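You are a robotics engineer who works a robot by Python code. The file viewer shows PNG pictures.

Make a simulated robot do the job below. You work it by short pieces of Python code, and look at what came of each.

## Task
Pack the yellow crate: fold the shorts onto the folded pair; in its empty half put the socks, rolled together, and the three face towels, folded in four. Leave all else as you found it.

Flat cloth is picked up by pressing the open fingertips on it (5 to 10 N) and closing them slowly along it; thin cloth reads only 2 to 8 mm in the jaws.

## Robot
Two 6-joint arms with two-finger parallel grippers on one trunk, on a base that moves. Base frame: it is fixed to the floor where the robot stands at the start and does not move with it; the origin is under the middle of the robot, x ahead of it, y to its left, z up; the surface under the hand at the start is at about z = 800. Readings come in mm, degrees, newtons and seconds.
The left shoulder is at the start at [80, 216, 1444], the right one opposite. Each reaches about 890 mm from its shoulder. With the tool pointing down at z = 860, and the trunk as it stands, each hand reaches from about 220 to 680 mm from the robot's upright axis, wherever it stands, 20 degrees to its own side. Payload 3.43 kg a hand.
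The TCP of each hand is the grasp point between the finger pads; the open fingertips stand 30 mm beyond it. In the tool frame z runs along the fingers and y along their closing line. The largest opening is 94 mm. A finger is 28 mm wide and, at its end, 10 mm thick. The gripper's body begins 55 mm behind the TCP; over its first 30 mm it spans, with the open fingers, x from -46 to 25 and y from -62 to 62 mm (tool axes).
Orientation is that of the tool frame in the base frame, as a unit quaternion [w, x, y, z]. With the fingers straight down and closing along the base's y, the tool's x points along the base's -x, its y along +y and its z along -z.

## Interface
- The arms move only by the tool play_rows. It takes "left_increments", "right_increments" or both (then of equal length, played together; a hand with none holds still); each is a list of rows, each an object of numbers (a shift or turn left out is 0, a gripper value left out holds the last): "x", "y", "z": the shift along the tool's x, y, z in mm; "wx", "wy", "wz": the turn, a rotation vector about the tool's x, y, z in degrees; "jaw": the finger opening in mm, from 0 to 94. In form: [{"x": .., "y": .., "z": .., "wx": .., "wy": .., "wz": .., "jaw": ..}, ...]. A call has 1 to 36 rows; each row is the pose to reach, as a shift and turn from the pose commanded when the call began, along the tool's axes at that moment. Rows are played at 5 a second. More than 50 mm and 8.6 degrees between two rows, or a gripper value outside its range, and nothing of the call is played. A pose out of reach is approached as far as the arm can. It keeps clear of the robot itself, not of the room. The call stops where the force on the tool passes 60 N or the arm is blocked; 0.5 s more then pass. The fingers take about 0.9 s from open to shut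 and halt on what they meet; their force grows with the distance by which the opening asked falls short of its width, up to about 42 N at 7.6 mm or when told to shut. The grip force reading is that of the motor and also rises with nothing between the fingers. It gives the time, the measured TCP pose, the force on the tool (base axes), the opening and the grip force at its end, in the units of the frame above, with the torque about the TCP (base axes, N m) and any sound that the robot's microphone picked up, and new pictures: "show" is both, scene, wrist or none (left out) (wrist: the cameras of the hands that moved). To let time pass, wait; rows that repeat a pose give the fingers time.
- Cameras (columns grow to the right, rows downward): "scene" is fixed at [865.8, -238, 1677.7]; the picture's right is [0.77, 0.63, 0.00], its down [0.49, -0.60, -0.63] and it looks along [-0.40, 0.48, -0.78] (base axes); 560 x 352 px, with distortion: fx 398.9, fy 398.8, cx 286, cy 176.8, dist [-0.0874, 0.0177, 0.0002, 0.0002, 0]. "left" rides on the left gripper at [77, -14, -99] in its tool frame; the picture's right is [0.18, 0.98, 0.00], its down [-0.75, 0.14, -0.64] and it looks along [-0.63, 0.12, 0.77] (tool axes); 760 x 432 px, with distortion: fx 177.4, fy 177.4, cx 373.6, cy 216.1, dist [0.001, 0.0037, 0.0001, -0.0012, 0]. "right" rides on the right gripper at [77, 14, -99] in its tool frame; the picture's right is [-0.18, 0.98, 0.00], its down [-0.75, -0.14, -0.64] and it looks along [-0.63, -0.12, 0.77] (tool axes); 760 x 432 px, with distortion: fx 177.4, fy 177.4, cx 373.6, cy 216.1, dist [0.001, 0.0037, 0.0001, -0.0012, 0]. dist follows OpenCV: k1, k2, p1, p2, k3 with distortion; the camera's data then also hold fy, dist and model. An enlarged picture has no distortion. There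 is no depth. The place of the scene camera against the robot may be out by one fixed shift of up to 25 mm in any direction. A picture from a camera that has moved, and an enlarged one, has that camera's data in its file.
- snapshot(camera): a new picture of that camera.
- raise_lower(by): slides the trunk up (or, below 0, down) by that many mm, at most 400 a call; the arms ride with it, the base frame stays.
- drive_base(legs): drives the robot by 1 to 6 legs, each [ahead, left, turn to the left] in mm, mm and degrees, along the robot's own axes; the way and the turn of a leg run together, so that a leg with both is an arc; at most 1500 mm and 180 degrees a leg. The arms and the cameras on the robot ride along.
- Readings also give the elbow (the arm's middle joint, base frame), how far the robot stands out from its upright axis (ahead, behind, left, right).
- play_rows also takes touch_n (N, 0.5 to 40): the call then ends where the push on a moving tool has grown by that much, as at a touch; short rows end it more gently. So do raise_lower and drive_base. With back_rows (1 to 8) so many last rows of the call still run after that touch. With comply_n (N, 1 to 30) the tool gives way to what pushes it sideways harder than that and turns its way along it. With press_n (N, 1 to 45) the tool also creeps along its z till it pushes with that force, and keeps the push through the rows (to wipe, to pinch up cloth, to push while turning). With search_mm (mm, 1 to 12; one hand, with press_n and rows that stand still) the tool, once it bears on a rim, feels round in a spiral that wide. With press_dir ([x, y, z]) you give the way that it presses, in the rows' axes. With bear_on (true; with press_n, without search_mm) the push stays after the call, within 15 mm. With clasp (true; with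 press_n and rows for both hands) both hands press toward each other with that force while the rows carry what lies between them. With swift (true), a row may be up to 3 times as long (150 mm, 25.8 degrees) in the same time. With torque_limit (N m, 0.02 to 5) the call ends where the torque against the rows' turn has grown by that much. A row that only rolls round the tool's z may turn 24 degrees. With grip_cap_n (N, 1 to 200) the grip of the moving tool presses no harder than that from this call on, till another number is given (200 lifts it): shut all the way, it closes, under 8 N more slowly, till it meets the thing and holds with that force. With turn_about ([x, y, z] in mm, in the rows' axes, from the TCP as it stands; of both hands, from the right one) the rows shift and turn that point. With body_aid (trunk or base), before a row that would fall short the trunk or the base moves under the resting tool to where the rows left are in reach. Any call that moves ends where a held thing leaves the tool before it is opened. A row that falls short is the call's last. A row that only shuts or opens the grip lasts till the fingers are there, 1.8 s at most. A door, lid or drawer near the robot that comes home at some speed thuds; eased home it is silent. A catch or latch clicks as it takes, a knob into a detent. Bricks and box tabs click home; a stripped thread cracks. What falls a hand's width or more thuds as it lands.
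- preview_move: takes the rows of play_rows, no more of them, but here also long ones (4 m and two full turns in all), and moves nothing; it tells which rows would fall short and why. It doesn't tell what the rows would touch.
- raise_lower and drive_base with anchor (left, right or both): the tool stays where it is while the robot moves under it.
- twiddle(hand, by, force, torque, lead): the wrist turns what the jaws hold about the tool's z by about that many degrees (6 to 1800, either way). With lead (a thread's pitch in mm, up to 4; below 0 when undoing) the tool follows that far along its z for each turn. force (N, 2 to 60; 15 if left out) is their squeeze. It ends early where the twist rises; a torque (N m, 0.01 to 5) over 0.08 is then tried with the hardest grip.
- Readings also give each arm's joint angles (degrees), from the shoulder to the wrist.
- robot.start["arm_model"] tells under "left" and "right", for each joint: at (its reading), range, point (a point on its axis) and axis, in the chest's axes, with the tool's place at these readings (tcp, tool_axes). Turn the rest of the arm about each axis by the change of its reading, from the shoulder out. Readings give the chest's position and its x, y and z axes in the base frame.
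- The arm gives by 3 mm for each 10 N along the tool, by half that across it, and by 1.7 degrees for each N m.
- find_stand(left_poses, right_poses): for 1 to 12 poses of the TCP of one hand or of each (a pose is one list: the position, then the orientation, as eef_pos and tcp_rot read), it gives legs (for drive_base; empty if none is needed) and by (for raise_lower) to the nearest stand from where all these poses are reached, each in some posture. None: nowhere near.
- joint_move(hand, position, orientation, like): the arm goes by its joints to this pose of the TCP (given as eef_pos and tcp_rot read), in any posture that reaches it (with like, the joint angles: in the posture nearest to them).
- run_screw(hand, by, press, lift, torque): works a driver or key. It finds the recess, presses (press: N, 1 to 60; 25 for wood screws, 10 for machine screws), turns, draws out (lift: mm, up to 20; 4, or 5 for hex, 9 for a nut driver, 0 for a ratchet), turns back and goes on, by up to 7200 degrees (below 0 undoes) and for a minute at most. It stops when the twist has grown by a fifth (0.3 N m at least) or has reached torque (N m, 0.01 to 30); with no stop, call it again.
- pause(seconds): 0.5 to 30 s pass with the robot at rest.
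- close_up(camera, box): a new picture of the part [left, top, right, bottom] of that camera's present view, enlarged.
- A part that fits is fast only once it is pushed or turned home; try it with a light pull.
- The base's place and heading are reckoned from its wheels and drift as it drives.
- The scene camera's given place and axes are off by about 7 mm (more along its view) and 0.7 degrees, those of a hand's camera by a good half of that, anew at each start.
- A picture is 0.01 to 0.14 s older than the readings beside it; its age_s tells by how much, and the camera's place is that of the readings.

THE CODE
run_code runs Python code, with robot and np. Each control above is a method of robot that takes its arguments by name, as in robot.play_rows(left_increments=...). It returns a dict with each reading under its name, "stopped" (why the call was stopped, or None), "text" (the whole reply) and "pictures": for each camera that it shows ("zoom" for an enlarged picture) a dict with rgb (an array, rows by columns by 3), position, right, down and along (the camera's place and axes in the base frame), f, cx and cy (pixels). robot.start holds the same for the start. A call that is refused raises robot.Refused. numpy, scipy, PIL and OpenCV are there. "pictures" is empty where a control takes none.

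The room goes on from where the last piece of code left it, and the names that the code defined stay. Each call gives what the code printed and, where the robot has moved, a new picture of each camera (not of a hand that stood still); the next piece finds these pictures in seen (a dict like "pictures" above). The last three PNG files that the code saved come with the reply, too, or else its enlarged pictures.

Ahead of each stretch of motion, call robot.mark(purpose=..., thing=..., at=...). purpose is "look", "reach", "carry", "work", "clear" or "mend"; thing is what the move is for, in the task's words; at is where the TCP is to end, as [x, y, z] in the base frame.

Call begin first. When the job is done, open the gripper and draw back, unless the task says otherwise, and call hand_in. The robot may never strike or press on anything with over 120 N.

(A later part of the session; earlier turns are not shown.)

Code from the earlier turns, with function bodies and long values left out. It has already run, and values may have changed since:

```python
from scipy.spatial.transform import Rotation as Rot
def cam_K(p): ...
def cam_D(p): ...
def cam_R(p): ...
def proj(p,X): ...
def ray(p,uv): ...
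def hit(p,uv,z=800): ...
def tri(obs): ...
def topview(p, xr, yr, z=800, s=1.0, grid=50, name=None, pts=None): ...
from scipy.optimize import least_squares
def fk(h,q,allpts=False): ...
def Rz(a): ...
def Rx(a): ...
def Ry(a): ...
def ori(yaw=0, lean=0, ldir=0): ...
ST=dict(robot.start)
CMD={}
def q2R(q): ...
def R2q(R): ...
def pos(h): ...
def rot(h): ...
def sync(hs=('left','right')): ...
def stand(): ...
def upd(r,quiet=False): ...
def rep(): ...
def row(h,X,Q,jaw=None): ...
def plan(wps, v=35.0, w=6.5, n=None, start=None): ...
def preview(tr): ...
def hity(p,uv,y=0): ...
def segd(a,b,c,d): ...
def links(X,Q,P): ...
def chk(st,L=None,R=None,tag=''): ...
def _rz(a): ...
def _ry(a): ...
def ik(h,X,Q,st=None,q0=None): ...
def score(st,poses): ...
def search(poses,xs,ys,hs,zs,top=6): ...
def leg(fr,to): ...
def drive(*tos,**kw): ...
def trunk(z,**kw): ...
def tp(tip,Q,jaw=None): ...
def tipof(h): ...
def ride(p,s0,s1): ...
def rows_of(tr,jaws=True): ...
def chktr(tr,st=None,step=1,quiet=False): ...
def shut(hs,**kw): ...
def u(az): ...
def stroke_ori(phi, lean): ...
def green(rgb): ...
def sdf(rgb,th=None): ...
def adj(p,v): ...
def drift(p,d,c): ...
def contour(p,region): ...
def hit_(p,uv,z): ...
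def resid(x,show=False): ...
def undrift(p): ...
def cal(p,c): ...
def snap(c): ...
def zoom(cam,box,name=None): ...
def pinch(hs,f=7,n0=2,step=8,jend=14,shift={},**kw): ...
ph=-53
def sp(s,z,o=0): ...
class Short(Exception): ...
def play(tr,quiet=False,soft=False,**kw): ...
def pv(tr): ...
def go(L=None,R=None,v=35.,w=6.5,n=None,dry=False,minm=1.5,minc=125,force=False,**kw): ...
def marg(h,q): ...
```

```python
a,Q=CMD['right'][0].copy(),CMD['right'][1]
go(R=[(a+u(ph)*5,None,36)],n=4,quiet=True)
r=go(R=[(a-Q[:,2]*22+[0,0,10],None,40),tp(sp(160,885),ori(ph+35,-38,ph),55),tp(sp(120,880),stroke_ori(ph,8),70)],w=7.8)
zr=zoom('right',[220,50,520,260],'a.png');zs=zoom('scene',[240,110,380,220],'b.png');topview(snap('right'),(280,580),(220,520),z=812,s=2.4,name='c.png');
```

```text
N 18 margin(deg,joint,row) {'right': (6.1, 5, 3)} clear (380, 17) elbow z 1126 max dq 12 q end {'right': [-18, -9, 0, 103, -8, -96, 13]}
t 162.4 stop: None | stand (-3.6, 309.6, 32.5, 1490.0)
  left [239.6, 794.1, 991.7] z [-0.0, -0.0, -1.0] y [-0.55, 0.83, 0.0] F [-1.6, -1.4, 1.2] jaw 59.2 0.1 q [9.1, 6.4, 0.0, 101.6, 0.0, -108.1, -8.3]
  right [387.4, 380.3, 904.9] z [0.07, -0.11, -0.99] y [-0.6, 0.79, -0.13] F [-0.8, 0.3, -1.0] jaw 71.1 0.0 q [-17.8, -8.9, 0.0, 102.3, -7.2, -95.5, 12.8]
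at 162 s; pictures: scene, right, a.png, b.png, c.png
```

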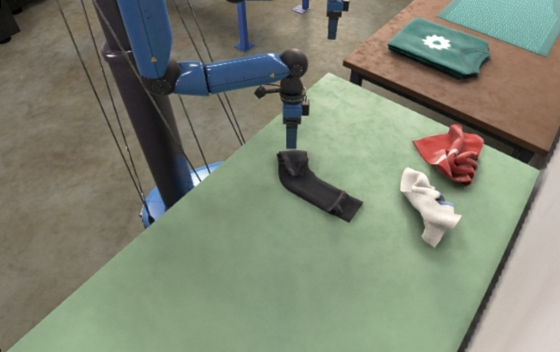

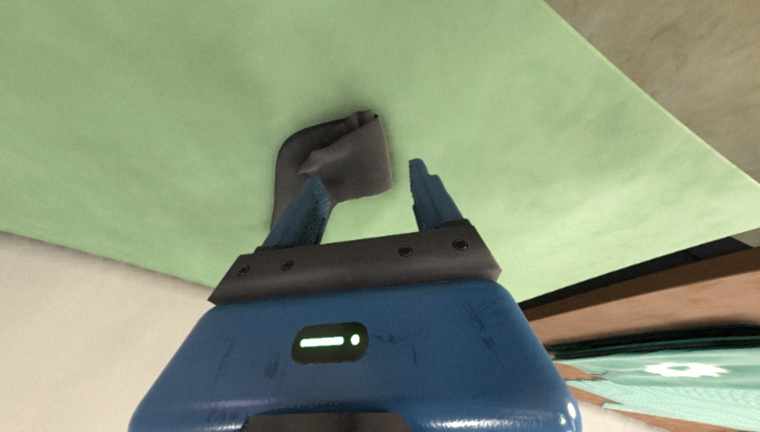

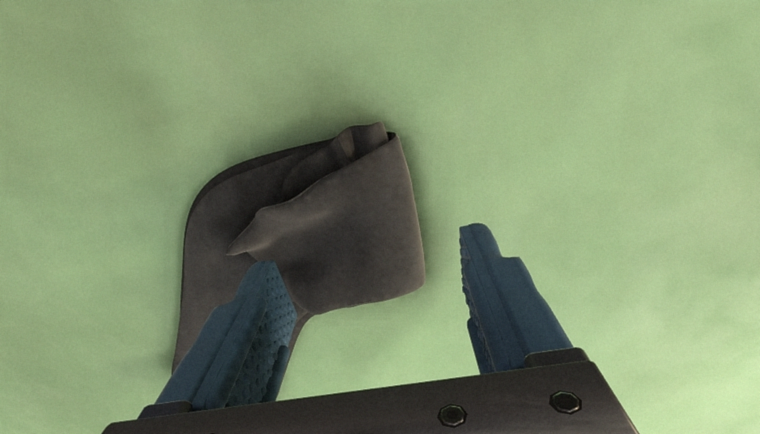

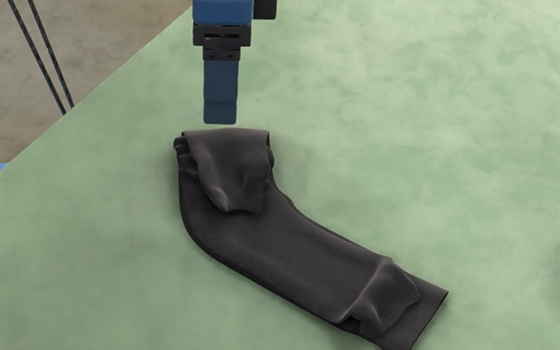

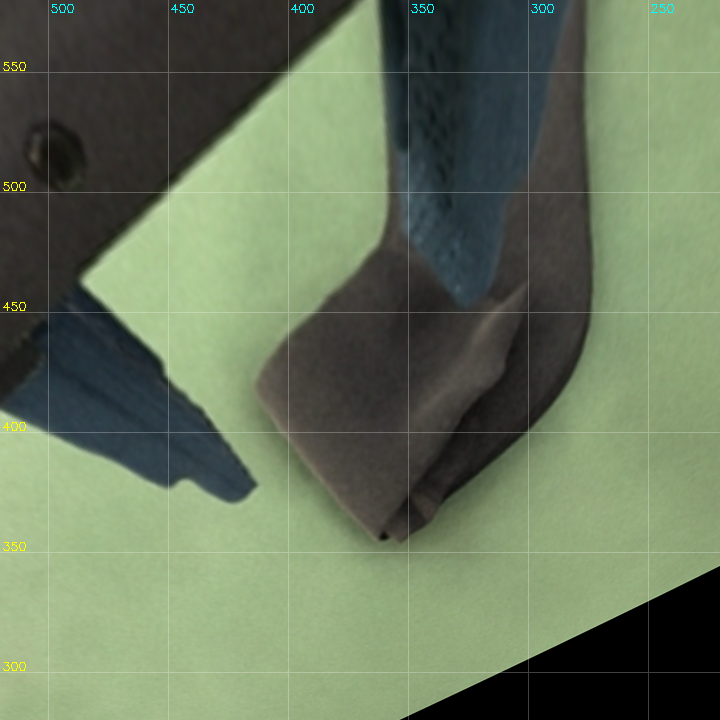

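```python
zs2=zoom('scene',[268,140,328,190],'a.png');zr2=zoom('right',[280,95,410,210],'b.png')
print(tri([(zr,(228,254)),(zs,(228,212))]),tri([(zr,(258,210)),(zs,(215,192))]))
print(tri([(zr,(398,137)),(zs,(184,132))]),tri([(zr,(422,285)),(zs,(268,133))]))
```

```text
(array([454.6, 304.7, 822.5]), [1.4, 1.4]) (array([425.8, 316.2, 816.6]), [5.6, 5.6])
(array([356.3, 364.5, 810.7]), [1.0, 1.0]) (array([420.1, 414.1, 810.7]), [0.1, 0.1])
at 162 s; pictures: a.png, b.png
```

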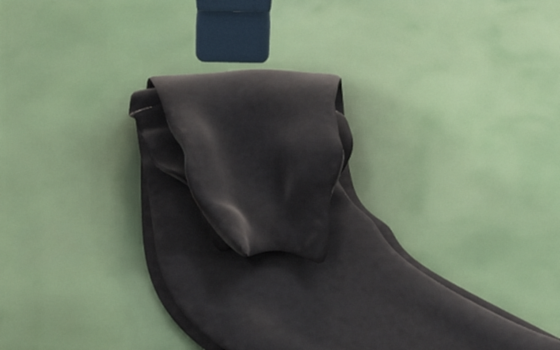

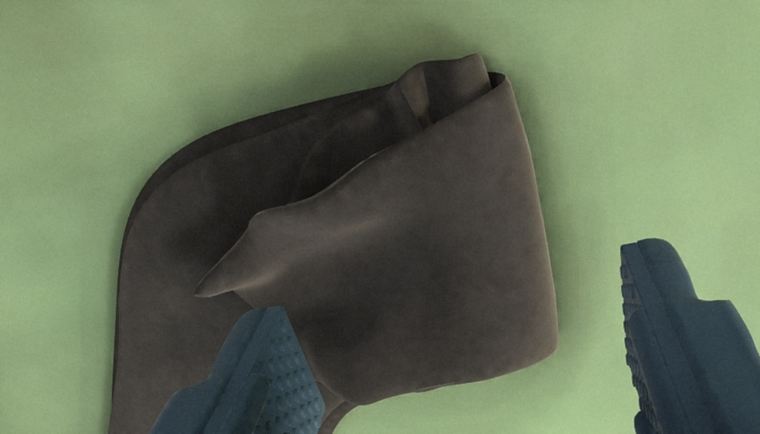

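```python
p2=-42;G=np.array([453,334,0.])
robot.mark(purpose='reach',thing='socks',at=[440,346,840])
r=go(R=[tp(G-u(p2)*22+[0,0,858],ori(p2+12,32,p2),82),tp(G+[0,0,816],ori(p2,38,p2),82)],w=7.8)
zoom('right',[220,70,520,260],'a.png');zs=zoom('scene',[255,125,345,200],'b.png')
```

```text
N 13 margin(deg,joint,row) {'right': (19.4, 5, 0)} clear (353, 7) elbow z 1126 max dq 9 q end {'right': [-25, -4, 0, 77, -38, -83, 107]}
t 165.5 stop: None | stand (-3.6, 309.6, 32.5, 1490.1)
  left [238.9, 794.3, 991.7] z [-0.0, -0.0, -1.0] y [-0.55, 0.83, -0.0] F [-2.3, -1.6, 1.3] jaw 59.2 0.1 q [9.1, 6.4, 0.0, 101.6, 0.0, -108.1, -8.3]
  right [438.9, 344.9, 835.6] z [0.45, -0.41, -0.79] y [0.67, 0.75, -0.01] F [0.8, -0.8, 1.6] jaw 81.3 0.1 q [-24.6, -3.7, 0.0, 76.7, -37.4, -82.3, 107.3]
at 166 s; pictures: scene, right, a.png, b.png
```

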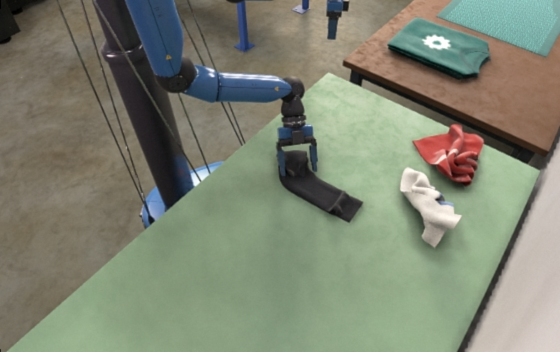

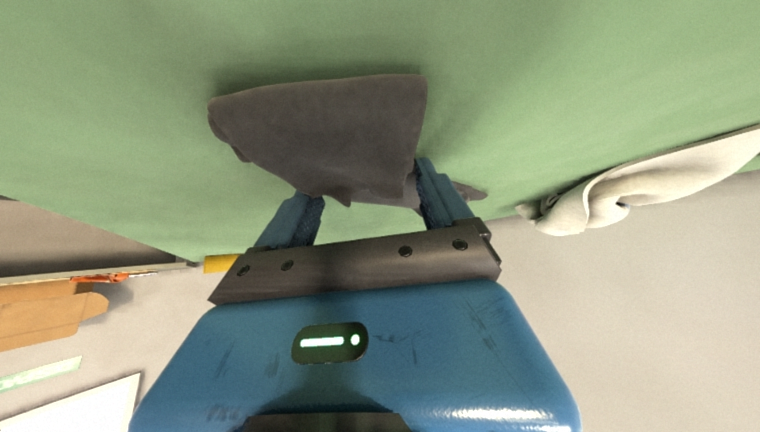

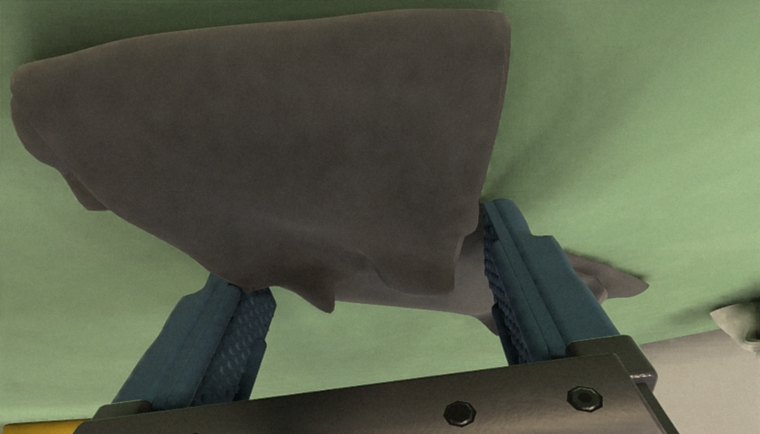

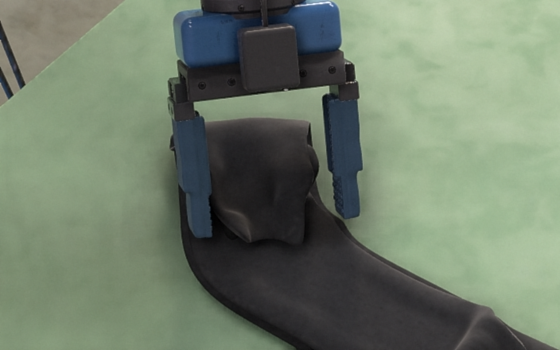

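```python
_go=go
def go(L=None,R=None,resync=True,**kw):
    if resync:
        for h,l in(('left',L),('right',R)):
            if l and np.linalg.norm(ST[h+'_contact_force'])<5.5: sync([h])
    return _go(L,R,**kw)
def close(h,shift=(0,0,0),j=0,step=12,**kw):
    sync([h]);j0=CMD[h][2];js=list(np.arange(j0-step,max(j,10),-step))+[j,j];d=CMD[h][1].T@np.array(shift,float)
    fr=[0]+[min(1,(j0-x)/(j0-max(j,8))) for x in js[:-1]]
    r=robot.play_rows(**{h+'_increments':[{'jaw':float(x),'x':float(d[0]*t),'y':float(d[1]*t),'z':float(d[2]*t)} for x,t in zip(js,fr)]},**kw)
    upd(r,True)
    if r['stopped'] and 'left the tool' in r['stopped']:
        print(r['stopped']);r=robot.play_rows(**{h+'_increments':[{'jaw':float(j)}]*2});upd(r,True)
    sync([h]);CMD[h][2]=float(j);rep();return r
r=close('right',shift=(0,0,4))
zoom('right',[220,70,520,260],'a.png');zs=zoom('scene',[255,125,345,200],'b.png')
```

```text
t 182.2 stop: None | stand (-3.6, 309.6, 32.5, 1490.0)
  left [239.5, 794.1, 991.7] z [-0.0, -0.0, -1.0] y [-0.55, 0.83, 0.0] F [-2.5, -1.6, 1.2] jaw 59.2 0.1 q [9.1, 6.4, 0.0, 101.6, 0.0, -108.1, -8.3]
  right [439.1, 344.2, 838.8] z [0.45, -0.41, -0.79] y [0.66, 0.75, -0.01] F [0.5, -1.4, -2.1] jaw 8.8 42.7 q [-24.5, -4.1, 0.0, 77.9, -37.1, -82.8, 106.4]
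at 182 s; pictures: scene, right, a.png, b.png
```

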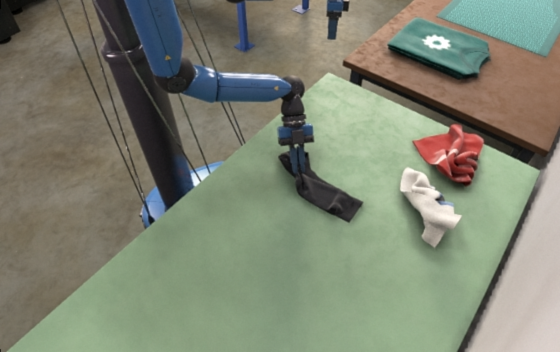

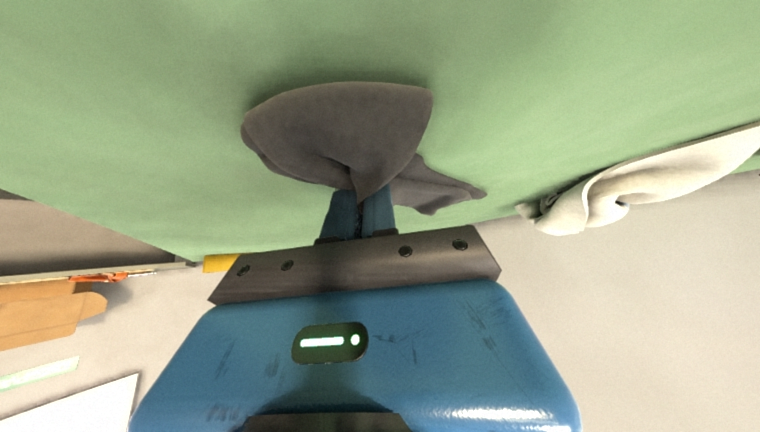

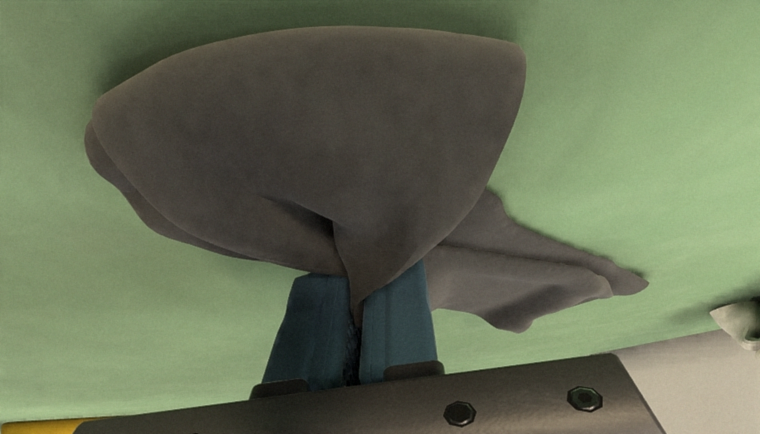

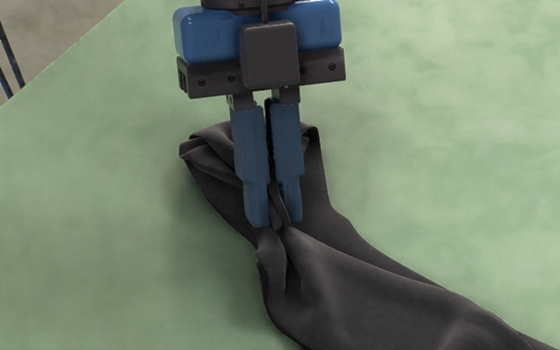

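```python
robot.mark(purpose='mend',thing='socks',at=[439,345,835])
a=pos('right')
r=go(R=[(a+[0,0,-4],None,9),(a+[0,0,-4],None,84)],n=9)
zoom('right',[220,70,520,260],'a.png');zs=zoom('scene',[255,125,375,225],'b.png')
```

```text
N 9 margin(deg,joint,row) {'right': (32.8, 5, 0)} clear (381, 0) elbow z 1126 max dq 0 q end {'right': [-24, -4, 0, 77, -37, -82, 107]}
t 184.5 stop: None | stand (-3.6, 309.6, 32.5, 1490.0)
  left [239.3, 794.2, 991.7] z [-0.0, -0.0, -1.0] y [-0.55, 0.83, -0.0] F [-2.4, -1.5, 1.2] jaw 59.2 0.0 q [9.1, 6.4, 0.0, 101.6, 0.0, -108.1, -8.3]
  right [439.3, 345.5, 835.3] z [0.45, -0.42, -0.79] y [0.67, 0.74, -0.02] F [-0.6, -1.3, 1.4] jaw 84.7 0.1 q [-24.7, -3.3, 0.0, 76.2, -37.4, -82.8, 107.3]
at 185 s; pictures: scene, right, a.png, b.png
```

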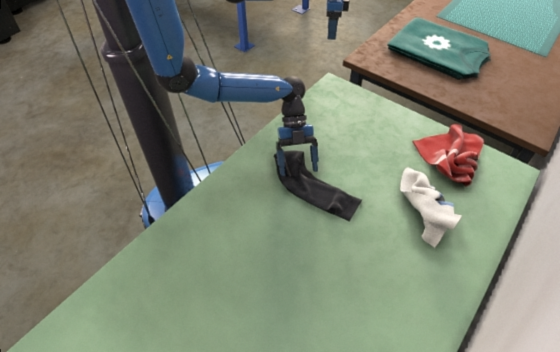

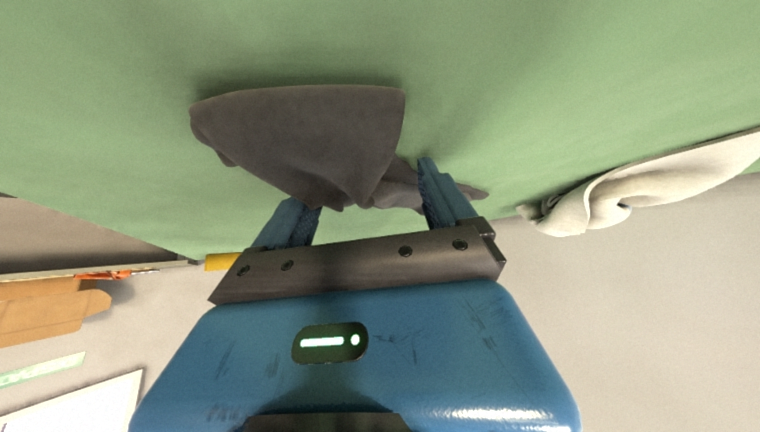

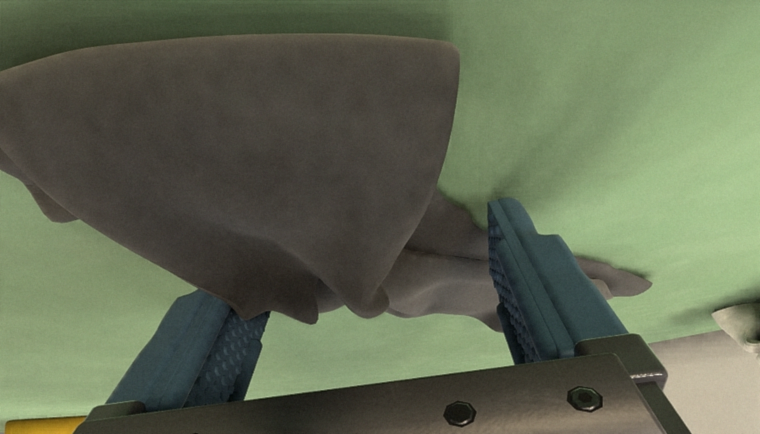

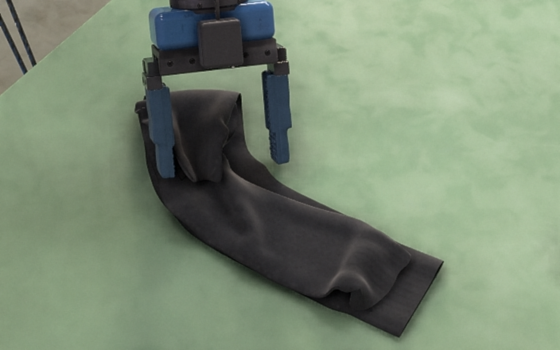

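```python
a=pos('right')
r=go(R=[(a+[0,0,8],None,84),(a+[0,0,11]-u(p2+90)*10,None,70)],v=15)
zs=zoom('scene',[255,125,345,200],'c.png')
r=close('right')
zoom('right',[220,70,520,260],'a.png');zs=zoom('scene',[255,125,345,200],'b.png')
```

```text
N 3 margin(deg,joint,row) {'right': (30.4, 5, 2)} clear (376, 2) elbow z 1126 max dq 2 q end {'right': [-25, -5, 0, 80, -37, -85, 106]}
t 185.6 stop: None | stand (-3.6, 309.6, 32.5, 1490.0)
  left [239.4, 794.2, 991.8] z [-0.0, -0.0, -1.0] y [-0.55, 0.83, -0.0] F [-2.4, -1.5, 1.1] jaw 59.2 0.0 q [9.1, 6.4, 0.0, 101.6, 0.0, -108.1, -8.3]
  right [432.3, 337.1, 845.8] z [0.45, -0.41, -0.79] y [0.67, 0.74, -0.01] F [-1.7, -1.7, -2.0] jaw 70.4 0.0 q [-24.9, -5.9, 0.0, 81.1, -37.0, -84.3, 106.2]
t 197.8 stop: None | stand (-3.6, 309.6, 32.5, 1490.0)
  left [239.5, 794.2, 991.7] z [-0.0, -0.0, -1.0] y [-0.55, 0.83, 0.0] F [-2.3, -1.4, 1.2] jaw 59.2 0.0 q [9.1, 6.4, 0.0, 101.6, 0.0, -108.1, -8.3]
  right [432.3, 337.0, 845.9] z [0.45, -0.41, -0.79] y [0.67, 0.74, -0.0] F [0.3, -1.0, -2.2] jaw 6.8 23.0 q [-25.0, -6.1, 0.0, 81.2, -37.2, -84.1, 106.5]
at 198 s; pictures: scene, right, c.png, a.png, b.png
```

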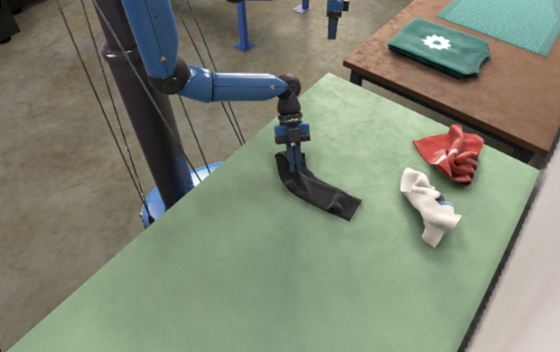

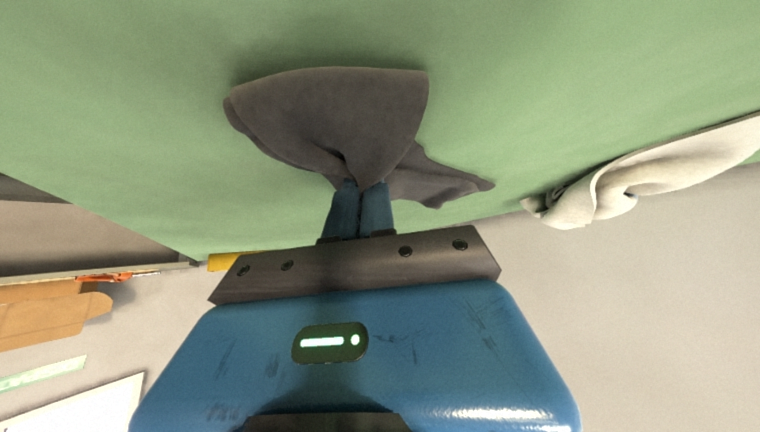

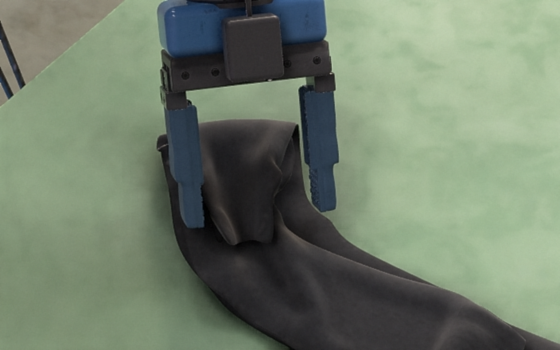

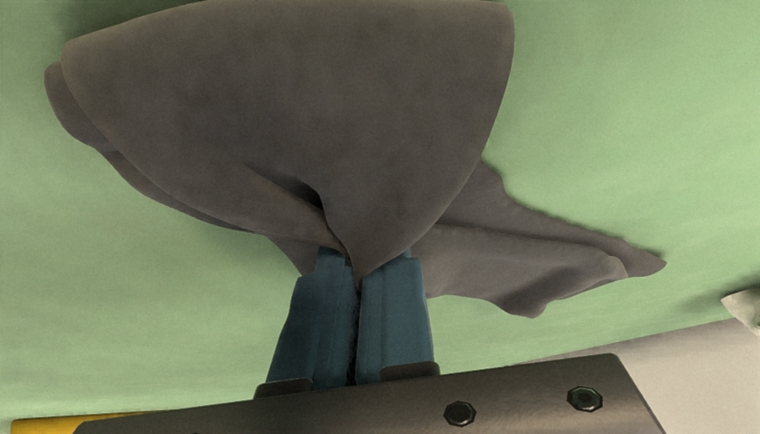

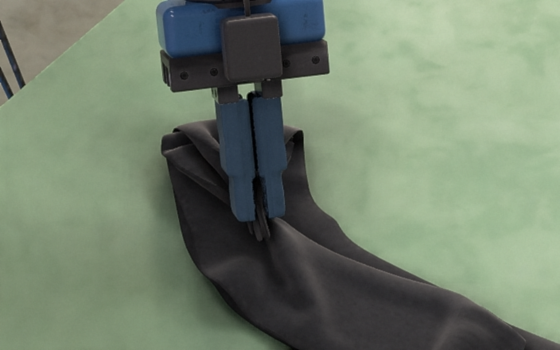

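```python
robot.mark(purpose='work',thing='socks',at=[450,322,845])
t0=tipof('right');p3=-42
r=go(R=[tp(t0+[0,0,16],ori(p3,22,p3)),tp(t0-u(p3)*12+[0,0,24],ori(p3,-15,p3))],v=18,w=6)
zoom('right',[220,50,520,260],'a.png');zs=zoom('scene',[255,125,345,200],'b.png')
```

```text
N 11 margin(deg,joint,row) {'right': (21.2, 5, 10)} clear (380, 0) elbow z 1126 max dq 6 q end {'right': [11, -4, 0, 91, 13, -94, 64]}
t 200.3 stop: None | stand (-3.6, 309.6, 32.5, 1490.0)
  left [239.8, 794.2, 991.5] z [-0.0, -0.0, -1.0] y [-0.55, 0.83, 0.0] F [-2.3, -1.4, 1.2] jaw 59.2 0.0 q [9.1, 6.4, 0.0, 101.6, 0.0, -108.1, -8.3]
  right [443.2, 328.1, 874.8] z [-0.19, 0.17, -0.97] y [0.67, 0.75, -0.0] F [-0.1, 0.2, -1.2] jaw 6.8 22.8 q [10.6, -4.3, 0.0, 91.5, 13.3, -93.8, 64.0]
at 201 s; pictures: scene, right, a.png, b.png
```

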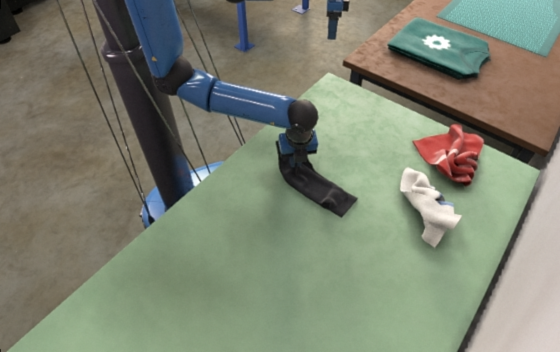

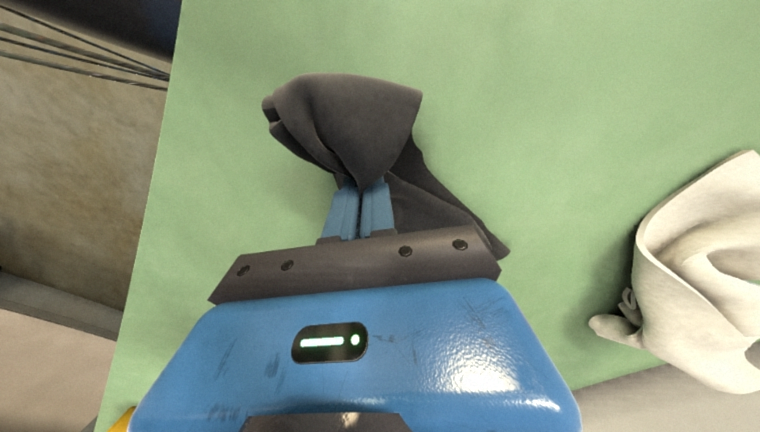

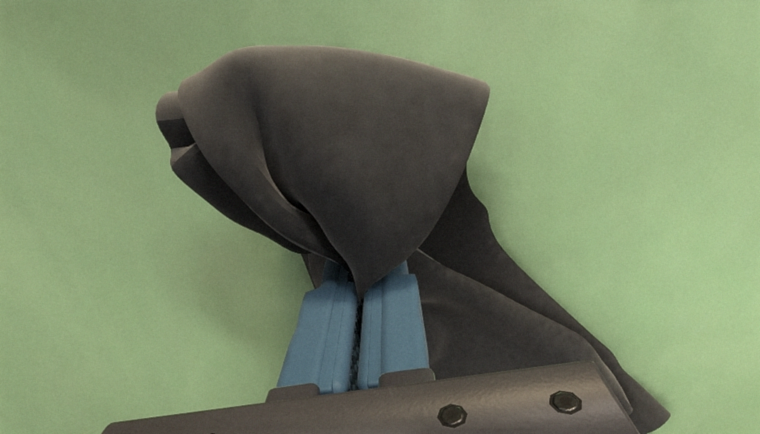

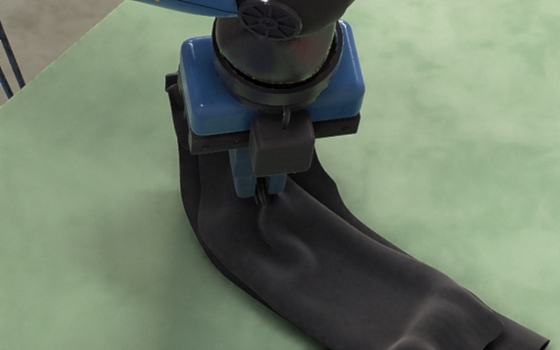

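```python
zoom('scene',[275,155,325,200],'a.png');zoom('right',[310,140,430,230],'b.png');zs=zoom('scene',[255,125,375,230],'c.png')
```

```text
at 201 s; pictures: a.png, b.png, c.png
```

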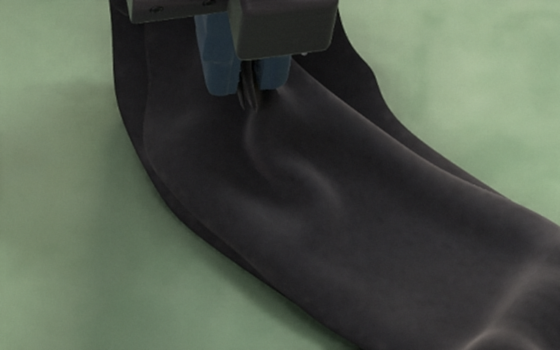

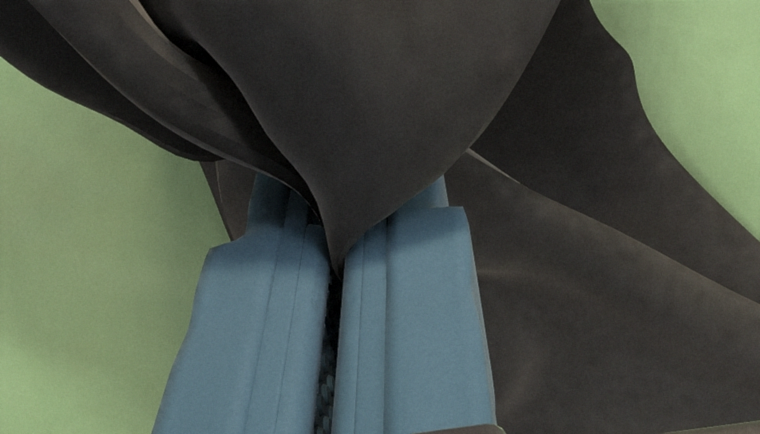

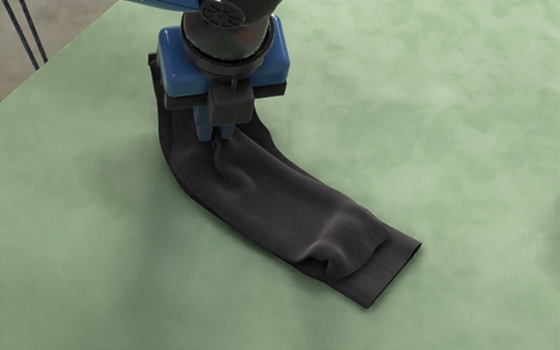

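```python
t1=tipof('right')
r=go(R=[tp(t1-u(p3)*10+[0,0,-8],ori(p3,-38,p3)),tp(t1-u(p3)*20+[0,0,-20],ori(p3,-55,p3))],v=15,w=6)
zoom('right',[220,20,520,230],'c.png')
a,Q=pos('right'),rot('right')
go(R=[(a,None,34)],n=4,quiet=True)
r=go(R=[(a-Q[:,2]*30+[0,0,5],None,40),tp(t1+u(p3)*40+[0,0,55],ori(p3+35,-35,p3),60),tp(t1-u(p3)*25+[0,0,75],stroke_ori(p3,5),90)],w=7.8)
zr=zoom('right',[220,50,520,260],'a.png');zs=zoom('scene',[250,115,370,225],'b.png')
```

```text
N 9 margin(deg,joint,row) {'right': (13.7, 5, 6)} clear (431, 0) elbow z 1126 max dq 8 q end {'right': [26, 15, 0, 45, 39, -100, 42]}
t 203.0 stop: None | stand (-3.6, 309.6, 32.5, 1490.0)
  left [239.5, 794.1, 991.6] z [-0.0, -0.0, -1.0] y [-0.55, 0.83, 0.0] F [-2.3, -1.5, 1.3] jaw 59.2 0.1 q [9.1, 6.4, 0.0, 101.6, 0.0, -108.1, -8.3]
  right [440.4, 329.6, 843.2] z [-0.61, 0.55, -0.58] y [0.67, 0.74, -0.01] F [0.8, 0.3, -0.1] jaw 6.8 22.3 q [25.7, 14.8, 0.0, 45.9, 38.7, -100.9, 42.1]
N 17 margin(deg,joint,row) {'right': (2.6, 5, 5)} clear (428, 16) elbow z 1126 max dq 8 q end {'right': [-8, -9, 0, 111, -5, -101, -8]}
t 208.2 stop: None | stand (-3.6, 309.6, 32.5, 1490.0)
  left [239.6, 794.1, 991.7] z [-0.0, -0.0, -1.0] y [-0.55, 0.83, 0.0] F [-2.5, -1.9, 1.6] jaw 59.2 0.0 q [9.1, 6.4, 0.0, 101.6, 0.0, -108.1, -8.3]
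  right [417.3, 351.7, 950.5] z [0.06, -0.06, -1.0] y [-0.74, 0.67, -0.09] F [-0.8, -1.4, -0.5] jaw 89.1 0.0 q [-8.1, -9.7, 0.0, 111.4, -5.0, -100.9, -8.2]
at 208 s; pictures: scene, right, c.png, a.png, b.png
```

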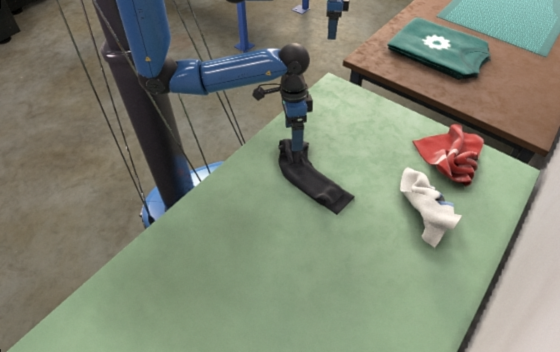

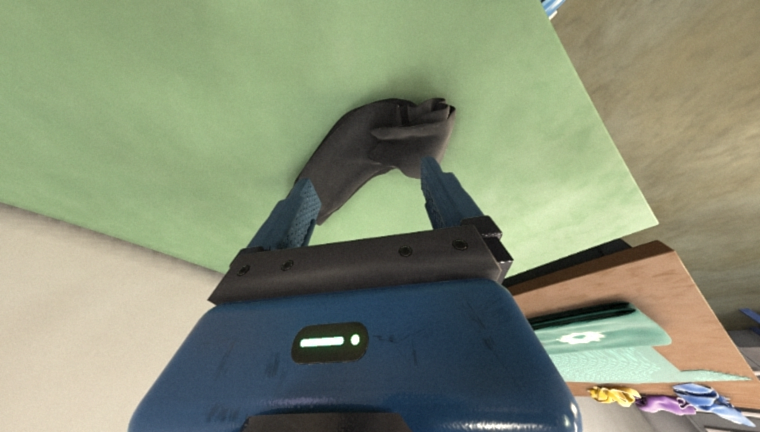

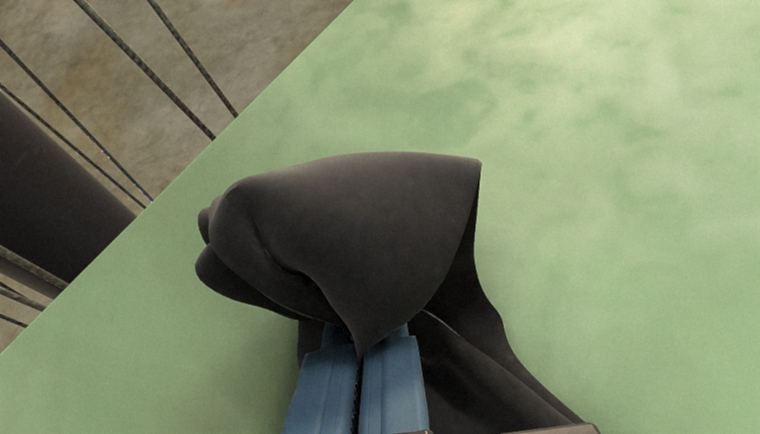

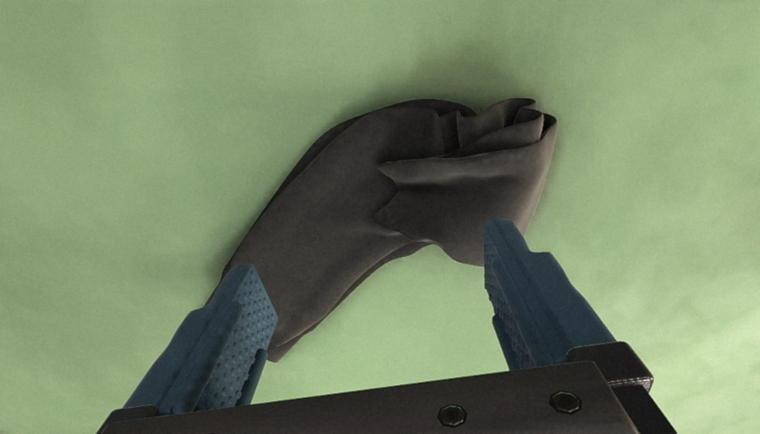

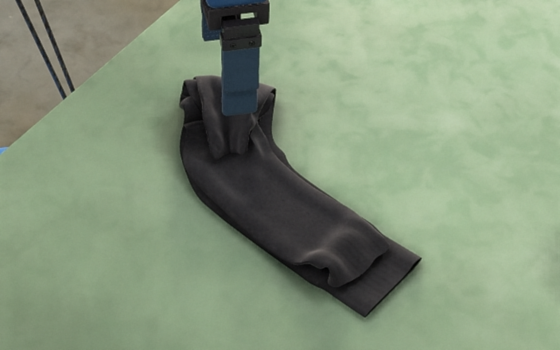

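```python
zs=zoom('scene',[262,130,372,230],'a.png')
topview(zs,(290,680),(200,480),z=808,s=2.4,name='b.png');topview(snap('right'),(290,680),(200,480),z=808,s=2.4,name='c.png');
```

```text
at 208 s; pictures: a.png, b.png, c.png
```

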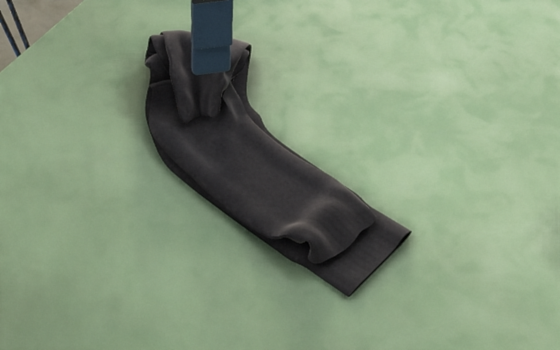

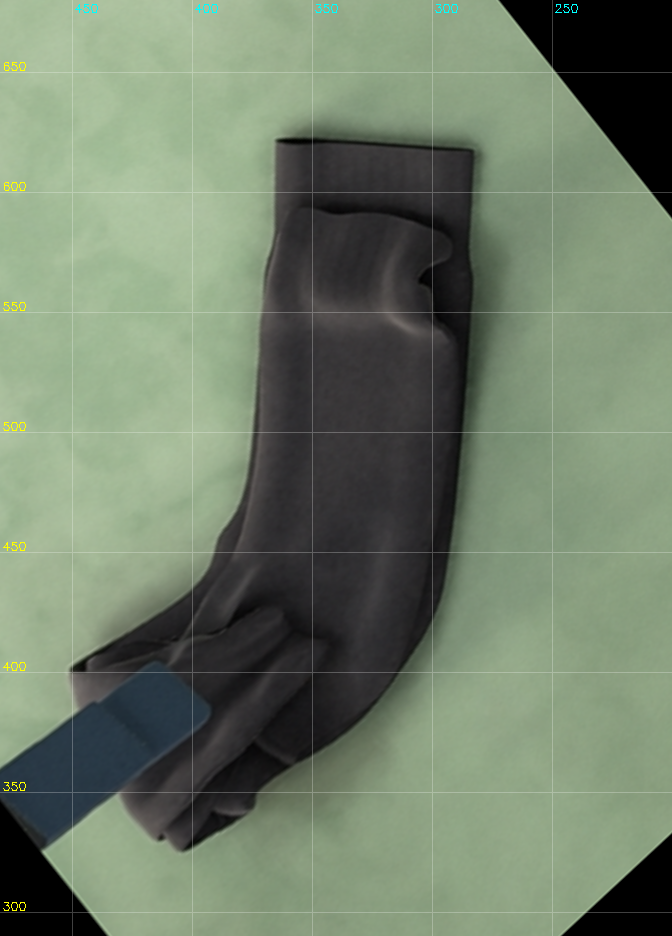

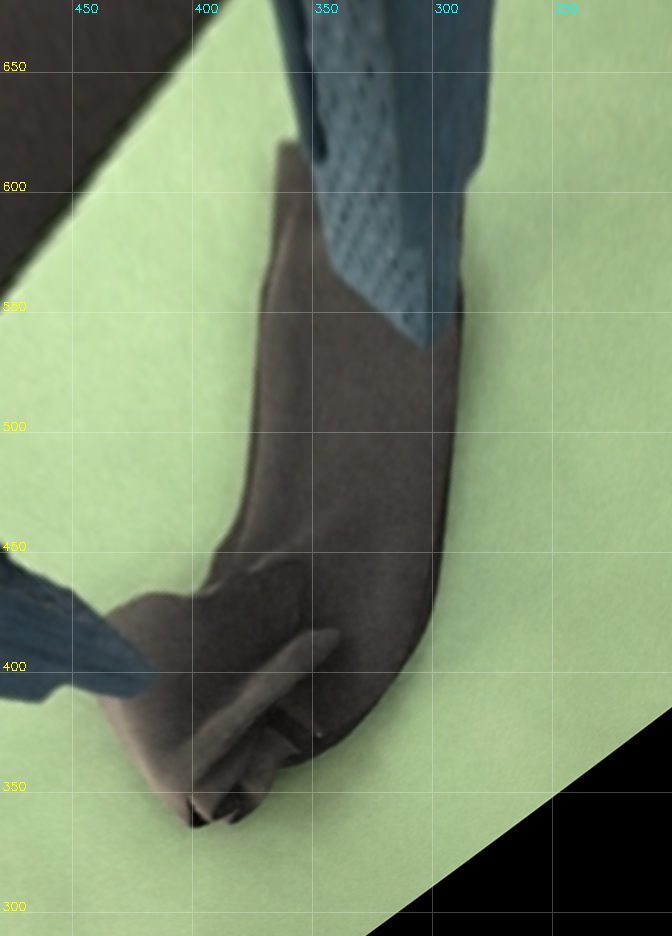

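```python
def fkw(h,q,st=None):
    st=st or stand();X,Q=fk(h,q);B=Rz(st[2]);return B@X+[st[0],st[1],st[3]],B@Q
def spindle(tip,q5,q7,q6=-8,h='left',off=30):
    def f(v):
        X,Q=fkw(h,[v[0],v[1],0,v[2],q5,q6,q7]);return X+off*Q[:,2]-np.array(tip,float)
    r=least_squares(f,[-40,0,75]);q=np.array([r.x[0],r.x[1],0,r.x[2],q5,q6,q7]);X,Q=fkw(h,q);return X,Q,q
TIP=np.array([480,470,960.])
for q5,q7 in((-150,-160),(-75,-80),(0,0),(75,80),(150,160)):
    X,Q,q=spindle(TIP,q5,q7);print(q,Q[:,2].round(2).tolist(),Q[:,0].round(2).tolist(),ik('left',X,Q)[2][3])
al=-7
for tip,l in(((450,470,1250),80),((450,440,1230),70),((450,230,1060),70),((450,400,1000),70),((470,475,960),70)):
    chk(stand(),None,tp(tip,ori(al,l,al+90)),str(tip))
tr=go(R=[((556,327,900),ori(-70),48),((556,327,840),ori(-94),48)],w=7.8,dry=True)
```

```text
[ -41.1   -4.1    0.    77.4 -150.    -8.  -160. ] [0.98, -0.08, -0.17] [-0.17, -0.74, -0.65] [ -41.4  532.6 1126. ]
[-42.8  -4.5   0.   81.7 -75.   -8.  -80. ] [0.97, -0.04, -0.25] [0.25, 0.38, 0.89] [ -44.   532.8 1125.9]
[-39.4  -4.8   0.   84.6   0.   -8.    0. ] [0.94, -0.11, -0.31] [-0.31, 0.04, -0.95] [ -45.6  533.5 1125.9]
[-36.   -4.5   0.   81.7  75.   -8.   80. ] [0.95, -0.19, -0.25] [0.15, -0.43, 0.89] [ -43.9  533.7 1125.9]
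[-37.6  -4.1   0.   77.4 150.   -8.  160. ] [0.97, -0.16, -0.17] [0.01, 0.76, -0.65] [ -41.3  533.3 1126. ]
(450, 470, 1250) r: [16, -9, 137, 68, -78, 42] e0 m10(j3) elb[158, 164, 1126] | 
(450, 440, 1230) r: [21, -8, 140, 63, -90, 45] e0 m7(j3) elb[167, 168, 1126] | 
(450, 230, 1060) r: [66, -10, 109, 72, -118, 0] e0 m-3(j5) elb[156, 186, 1127] | 
(450, 400, 1000) r: [30, -17, 104, 70, -80, 1] e0 m35(j5) elb[108, 168, 1133] | 
(470, 475, 960) r: [15, -11, 92, 72, -64, 0] e0 m51(j5) elb[150, 161, 1127] | 
N 20 margin(deg,joint,row) {'right': (13.7, 5, 2)} clear (431, 0) elbow z 1126 max dq 8 q end {'right': [10, 11, 0, 69, 0, -79, 117]}
every row is in reach
at 208 s; pictures: scene
```

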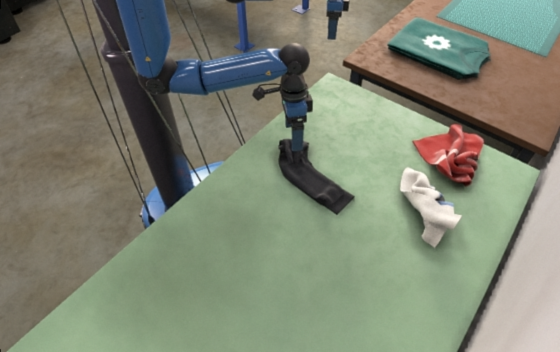

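```python
robot.mark(purpose='reach',thing='socks',at=[556,327,836])
r=go(R=[((556,327,900),ori(-70),48),((556,327,840),ori(-94),48)],w=7.8)
r=pinch(['right'],f=8,shift={'right':-u(-4)*18})
zoom('right',[250,70,490,260],'a.png');zs=zoom('scene',[262,130,372,230],'b.png')
```

```text
N 20 margin(deg,joint,row) {'right': (13.7, 5, 2)} clear (431, 0) elbow z 1126 max dq 8 q end {'right': [10, 11, 0, 69, 0, -79, 117]}
t 212.5 stop: None | stand (-3.6, 309.6, 32.5, 1490.0)
  left [239.5, 794.1, 991.7] z [-0.0, -0.0, -1.0] y [-0.55, 0.83, 0.0] F [-2.4, -2.0, 1.5] jaw 59.2 0.0 q [9.1, 6.4, 0.0, 101.6, 0.0, -108.1, -8.3]
  right [556.3, 326.7, 839.5] z [-0.0, 0.0, -1.0] y [1.0, -0.07, -0.0] F [0.0, -0.3, -0.3] jaw 47.9 0.1 q [10.3, 10.3, 0.0, 68.9, 0.3, -79.4, 116.3]
t 215.1 stop: None | stand (-3.6, 309.6, 32.5, 1490.1)
  left [239.0, 794.0, 991.8] z [-0.0, -0.0, -1.0] y [-0.55, 0.83, -0.0] F [-1.6, -1.2, 0.9] jaw 59.2 0.1 q [9.1, 6.4, 0.0, 101.6, 0.0, -108.1, -8.3]
  right [540.1, 328.5, 834.2] z [0.01, 0.0, -1.0] y [1.0, -0.07, 0.01] F [2.5, -0.2, 8.1] jaw 7.5 22.9 q [9.0, 7.8, 0.0, 71.1, 0.1, -78.5, 117.6]
at 215 s; pictures: scene, right, a.png, b.png
```

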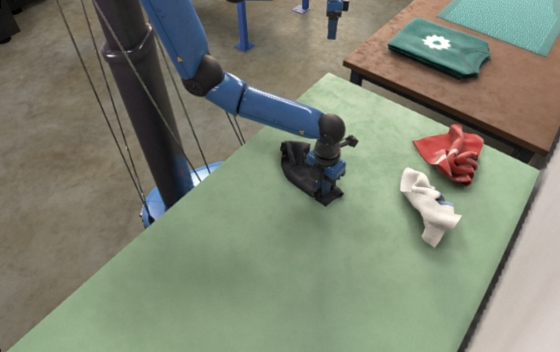

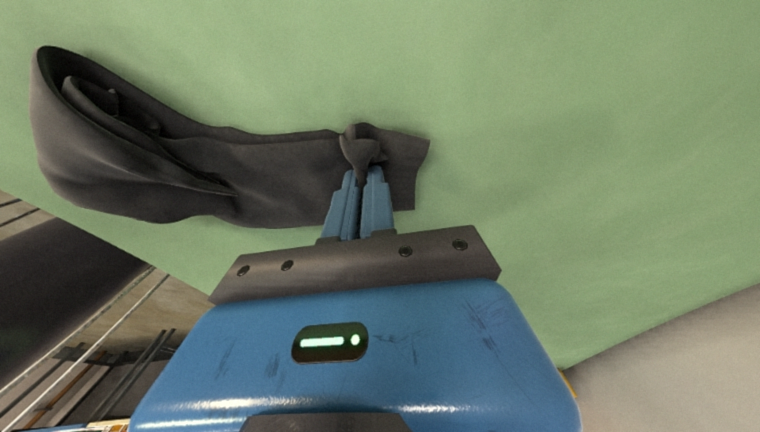

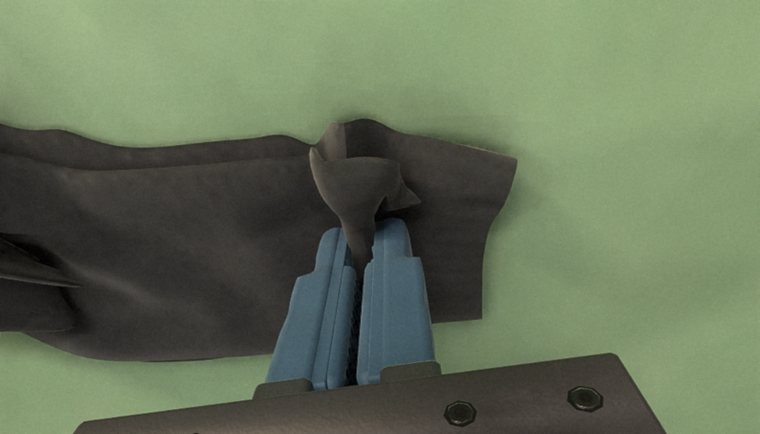

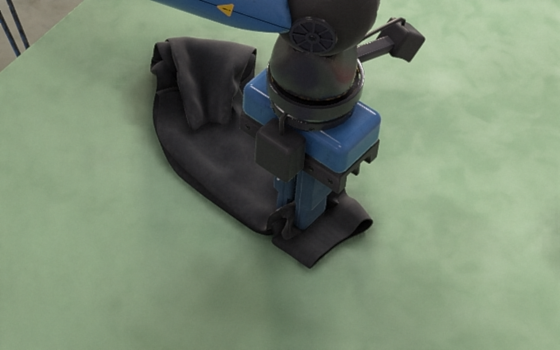

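```python
def sm(t): t=np.clip(t,0,1);return t*t*(3-2*t)
def resample(L,maxd=40,maxa=8.0,start=None):
    # L: dense list of (X,Q,j) -> eased rows
    d=[0]+[max(np.linalg.norm(a[0]-b[0])/maxd,np.degrees(Rot.from_matrix(a[1].T@b[1]).magnitude())/maxa) for a,b in zip(L,L[1:])]
    T=np.cumsum(d);N=int(np.ceil(T[-1]+2));sp_=np.minimum(1,np.minimum(np.arange(N)+.8,N-np.arange(N)-.3)/2.2);s=np.cumsum(sp_)/sp_.sum()*T[-1]
    return [L[min(len(L)-1,int(np.searchsorted(T,x-1e-9)))] for x in s]
sync()
q0=ik('left',*CMD['left'][:2])[0]
Xp,Qp,qp=spindle([345,490,985],-150,-160);print(qp)
dense=[]
for t in np.linspace(0,1,1200):
    q=q0+(qp-q0)*np.array([sm(t*1.1),sm(t*1.3),0,sm(t*1.2-.2),sm(t*1.5-.5),sm(t*1.7),sm(t*1.4)])
    X,Q=fkw('left',q);dense.append((X,Q,59+t*21))
LL=resample(dense);print(len(LL),min(p[0][2] for p in LL),[p[0].round().tolist() for p in LL[::6]])
al=-7
wr=[tp((535,335,900),ori(-90,8,0)),tp((500,375,1080),ori(-60,42,45)),tp((490,450,1250),ori(al,78,al+90))]
RR=plan({'right':wr},v=30,w=6)['right'];print(len(RR))
RR=RR+[RR[-1]]*(len(LL)-len(RR))
tr={'left':LL,'right':RR};print(chktr(tr));print(pv({h:L[:36] for h,L in tr.items()}));print(pv(tr))
```

```text
[ -41.2  -26.1    0.    99.7 -150.    -8.  -160. ]
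46 968.2836786318516 [[244.0, 794.0, 989.0], [312.0, 783.0, 969.0], [364.0, 740.0, 975.0], [375.0, 690.0, 990.0], [364.0, 637.0, 996.0], [340.0, 588.0, 983.0], [318.0, 547.0, 974.0], [316.0, 501.0, 986.0]]
23
N 46 margin(deg,joint,row) {'left': (8.8, 5, 0), 'right': (7.9, 3, 15)} clear (348, 45) elbow z 1126 max dq 8 q end {'left': [-41, -26, 0, 100, -150, -8, -160], 'right': [22, -3, 0, 132, 70, -85, 42]}
(np.float64(7.903243758398247), 348)
left hand would fall short: row 26, 27, 28, 29, 30, 31, 32, 33, 34, 35, 36 (row 26: joint 6 at its end (1 is at the shoulder); short by 2.0 mm and 6.0 degrees; another posture of the arm reaches the last pose; with body_aid the robot looks for a place from which the rows are in reach)
left hand would fall short: row 13, 14, 15, 16, 17, 18, 19, 20, 21, 22, 23 (row 13: joint 6 at its end (1 is at the shoulder); short by 3.0 mm and 6.0 degrees; another posture of the arm reaches the last pose; with body_aid the robot looks for a place from which the rows are in reach)
at 215 s; pictures: scene
```

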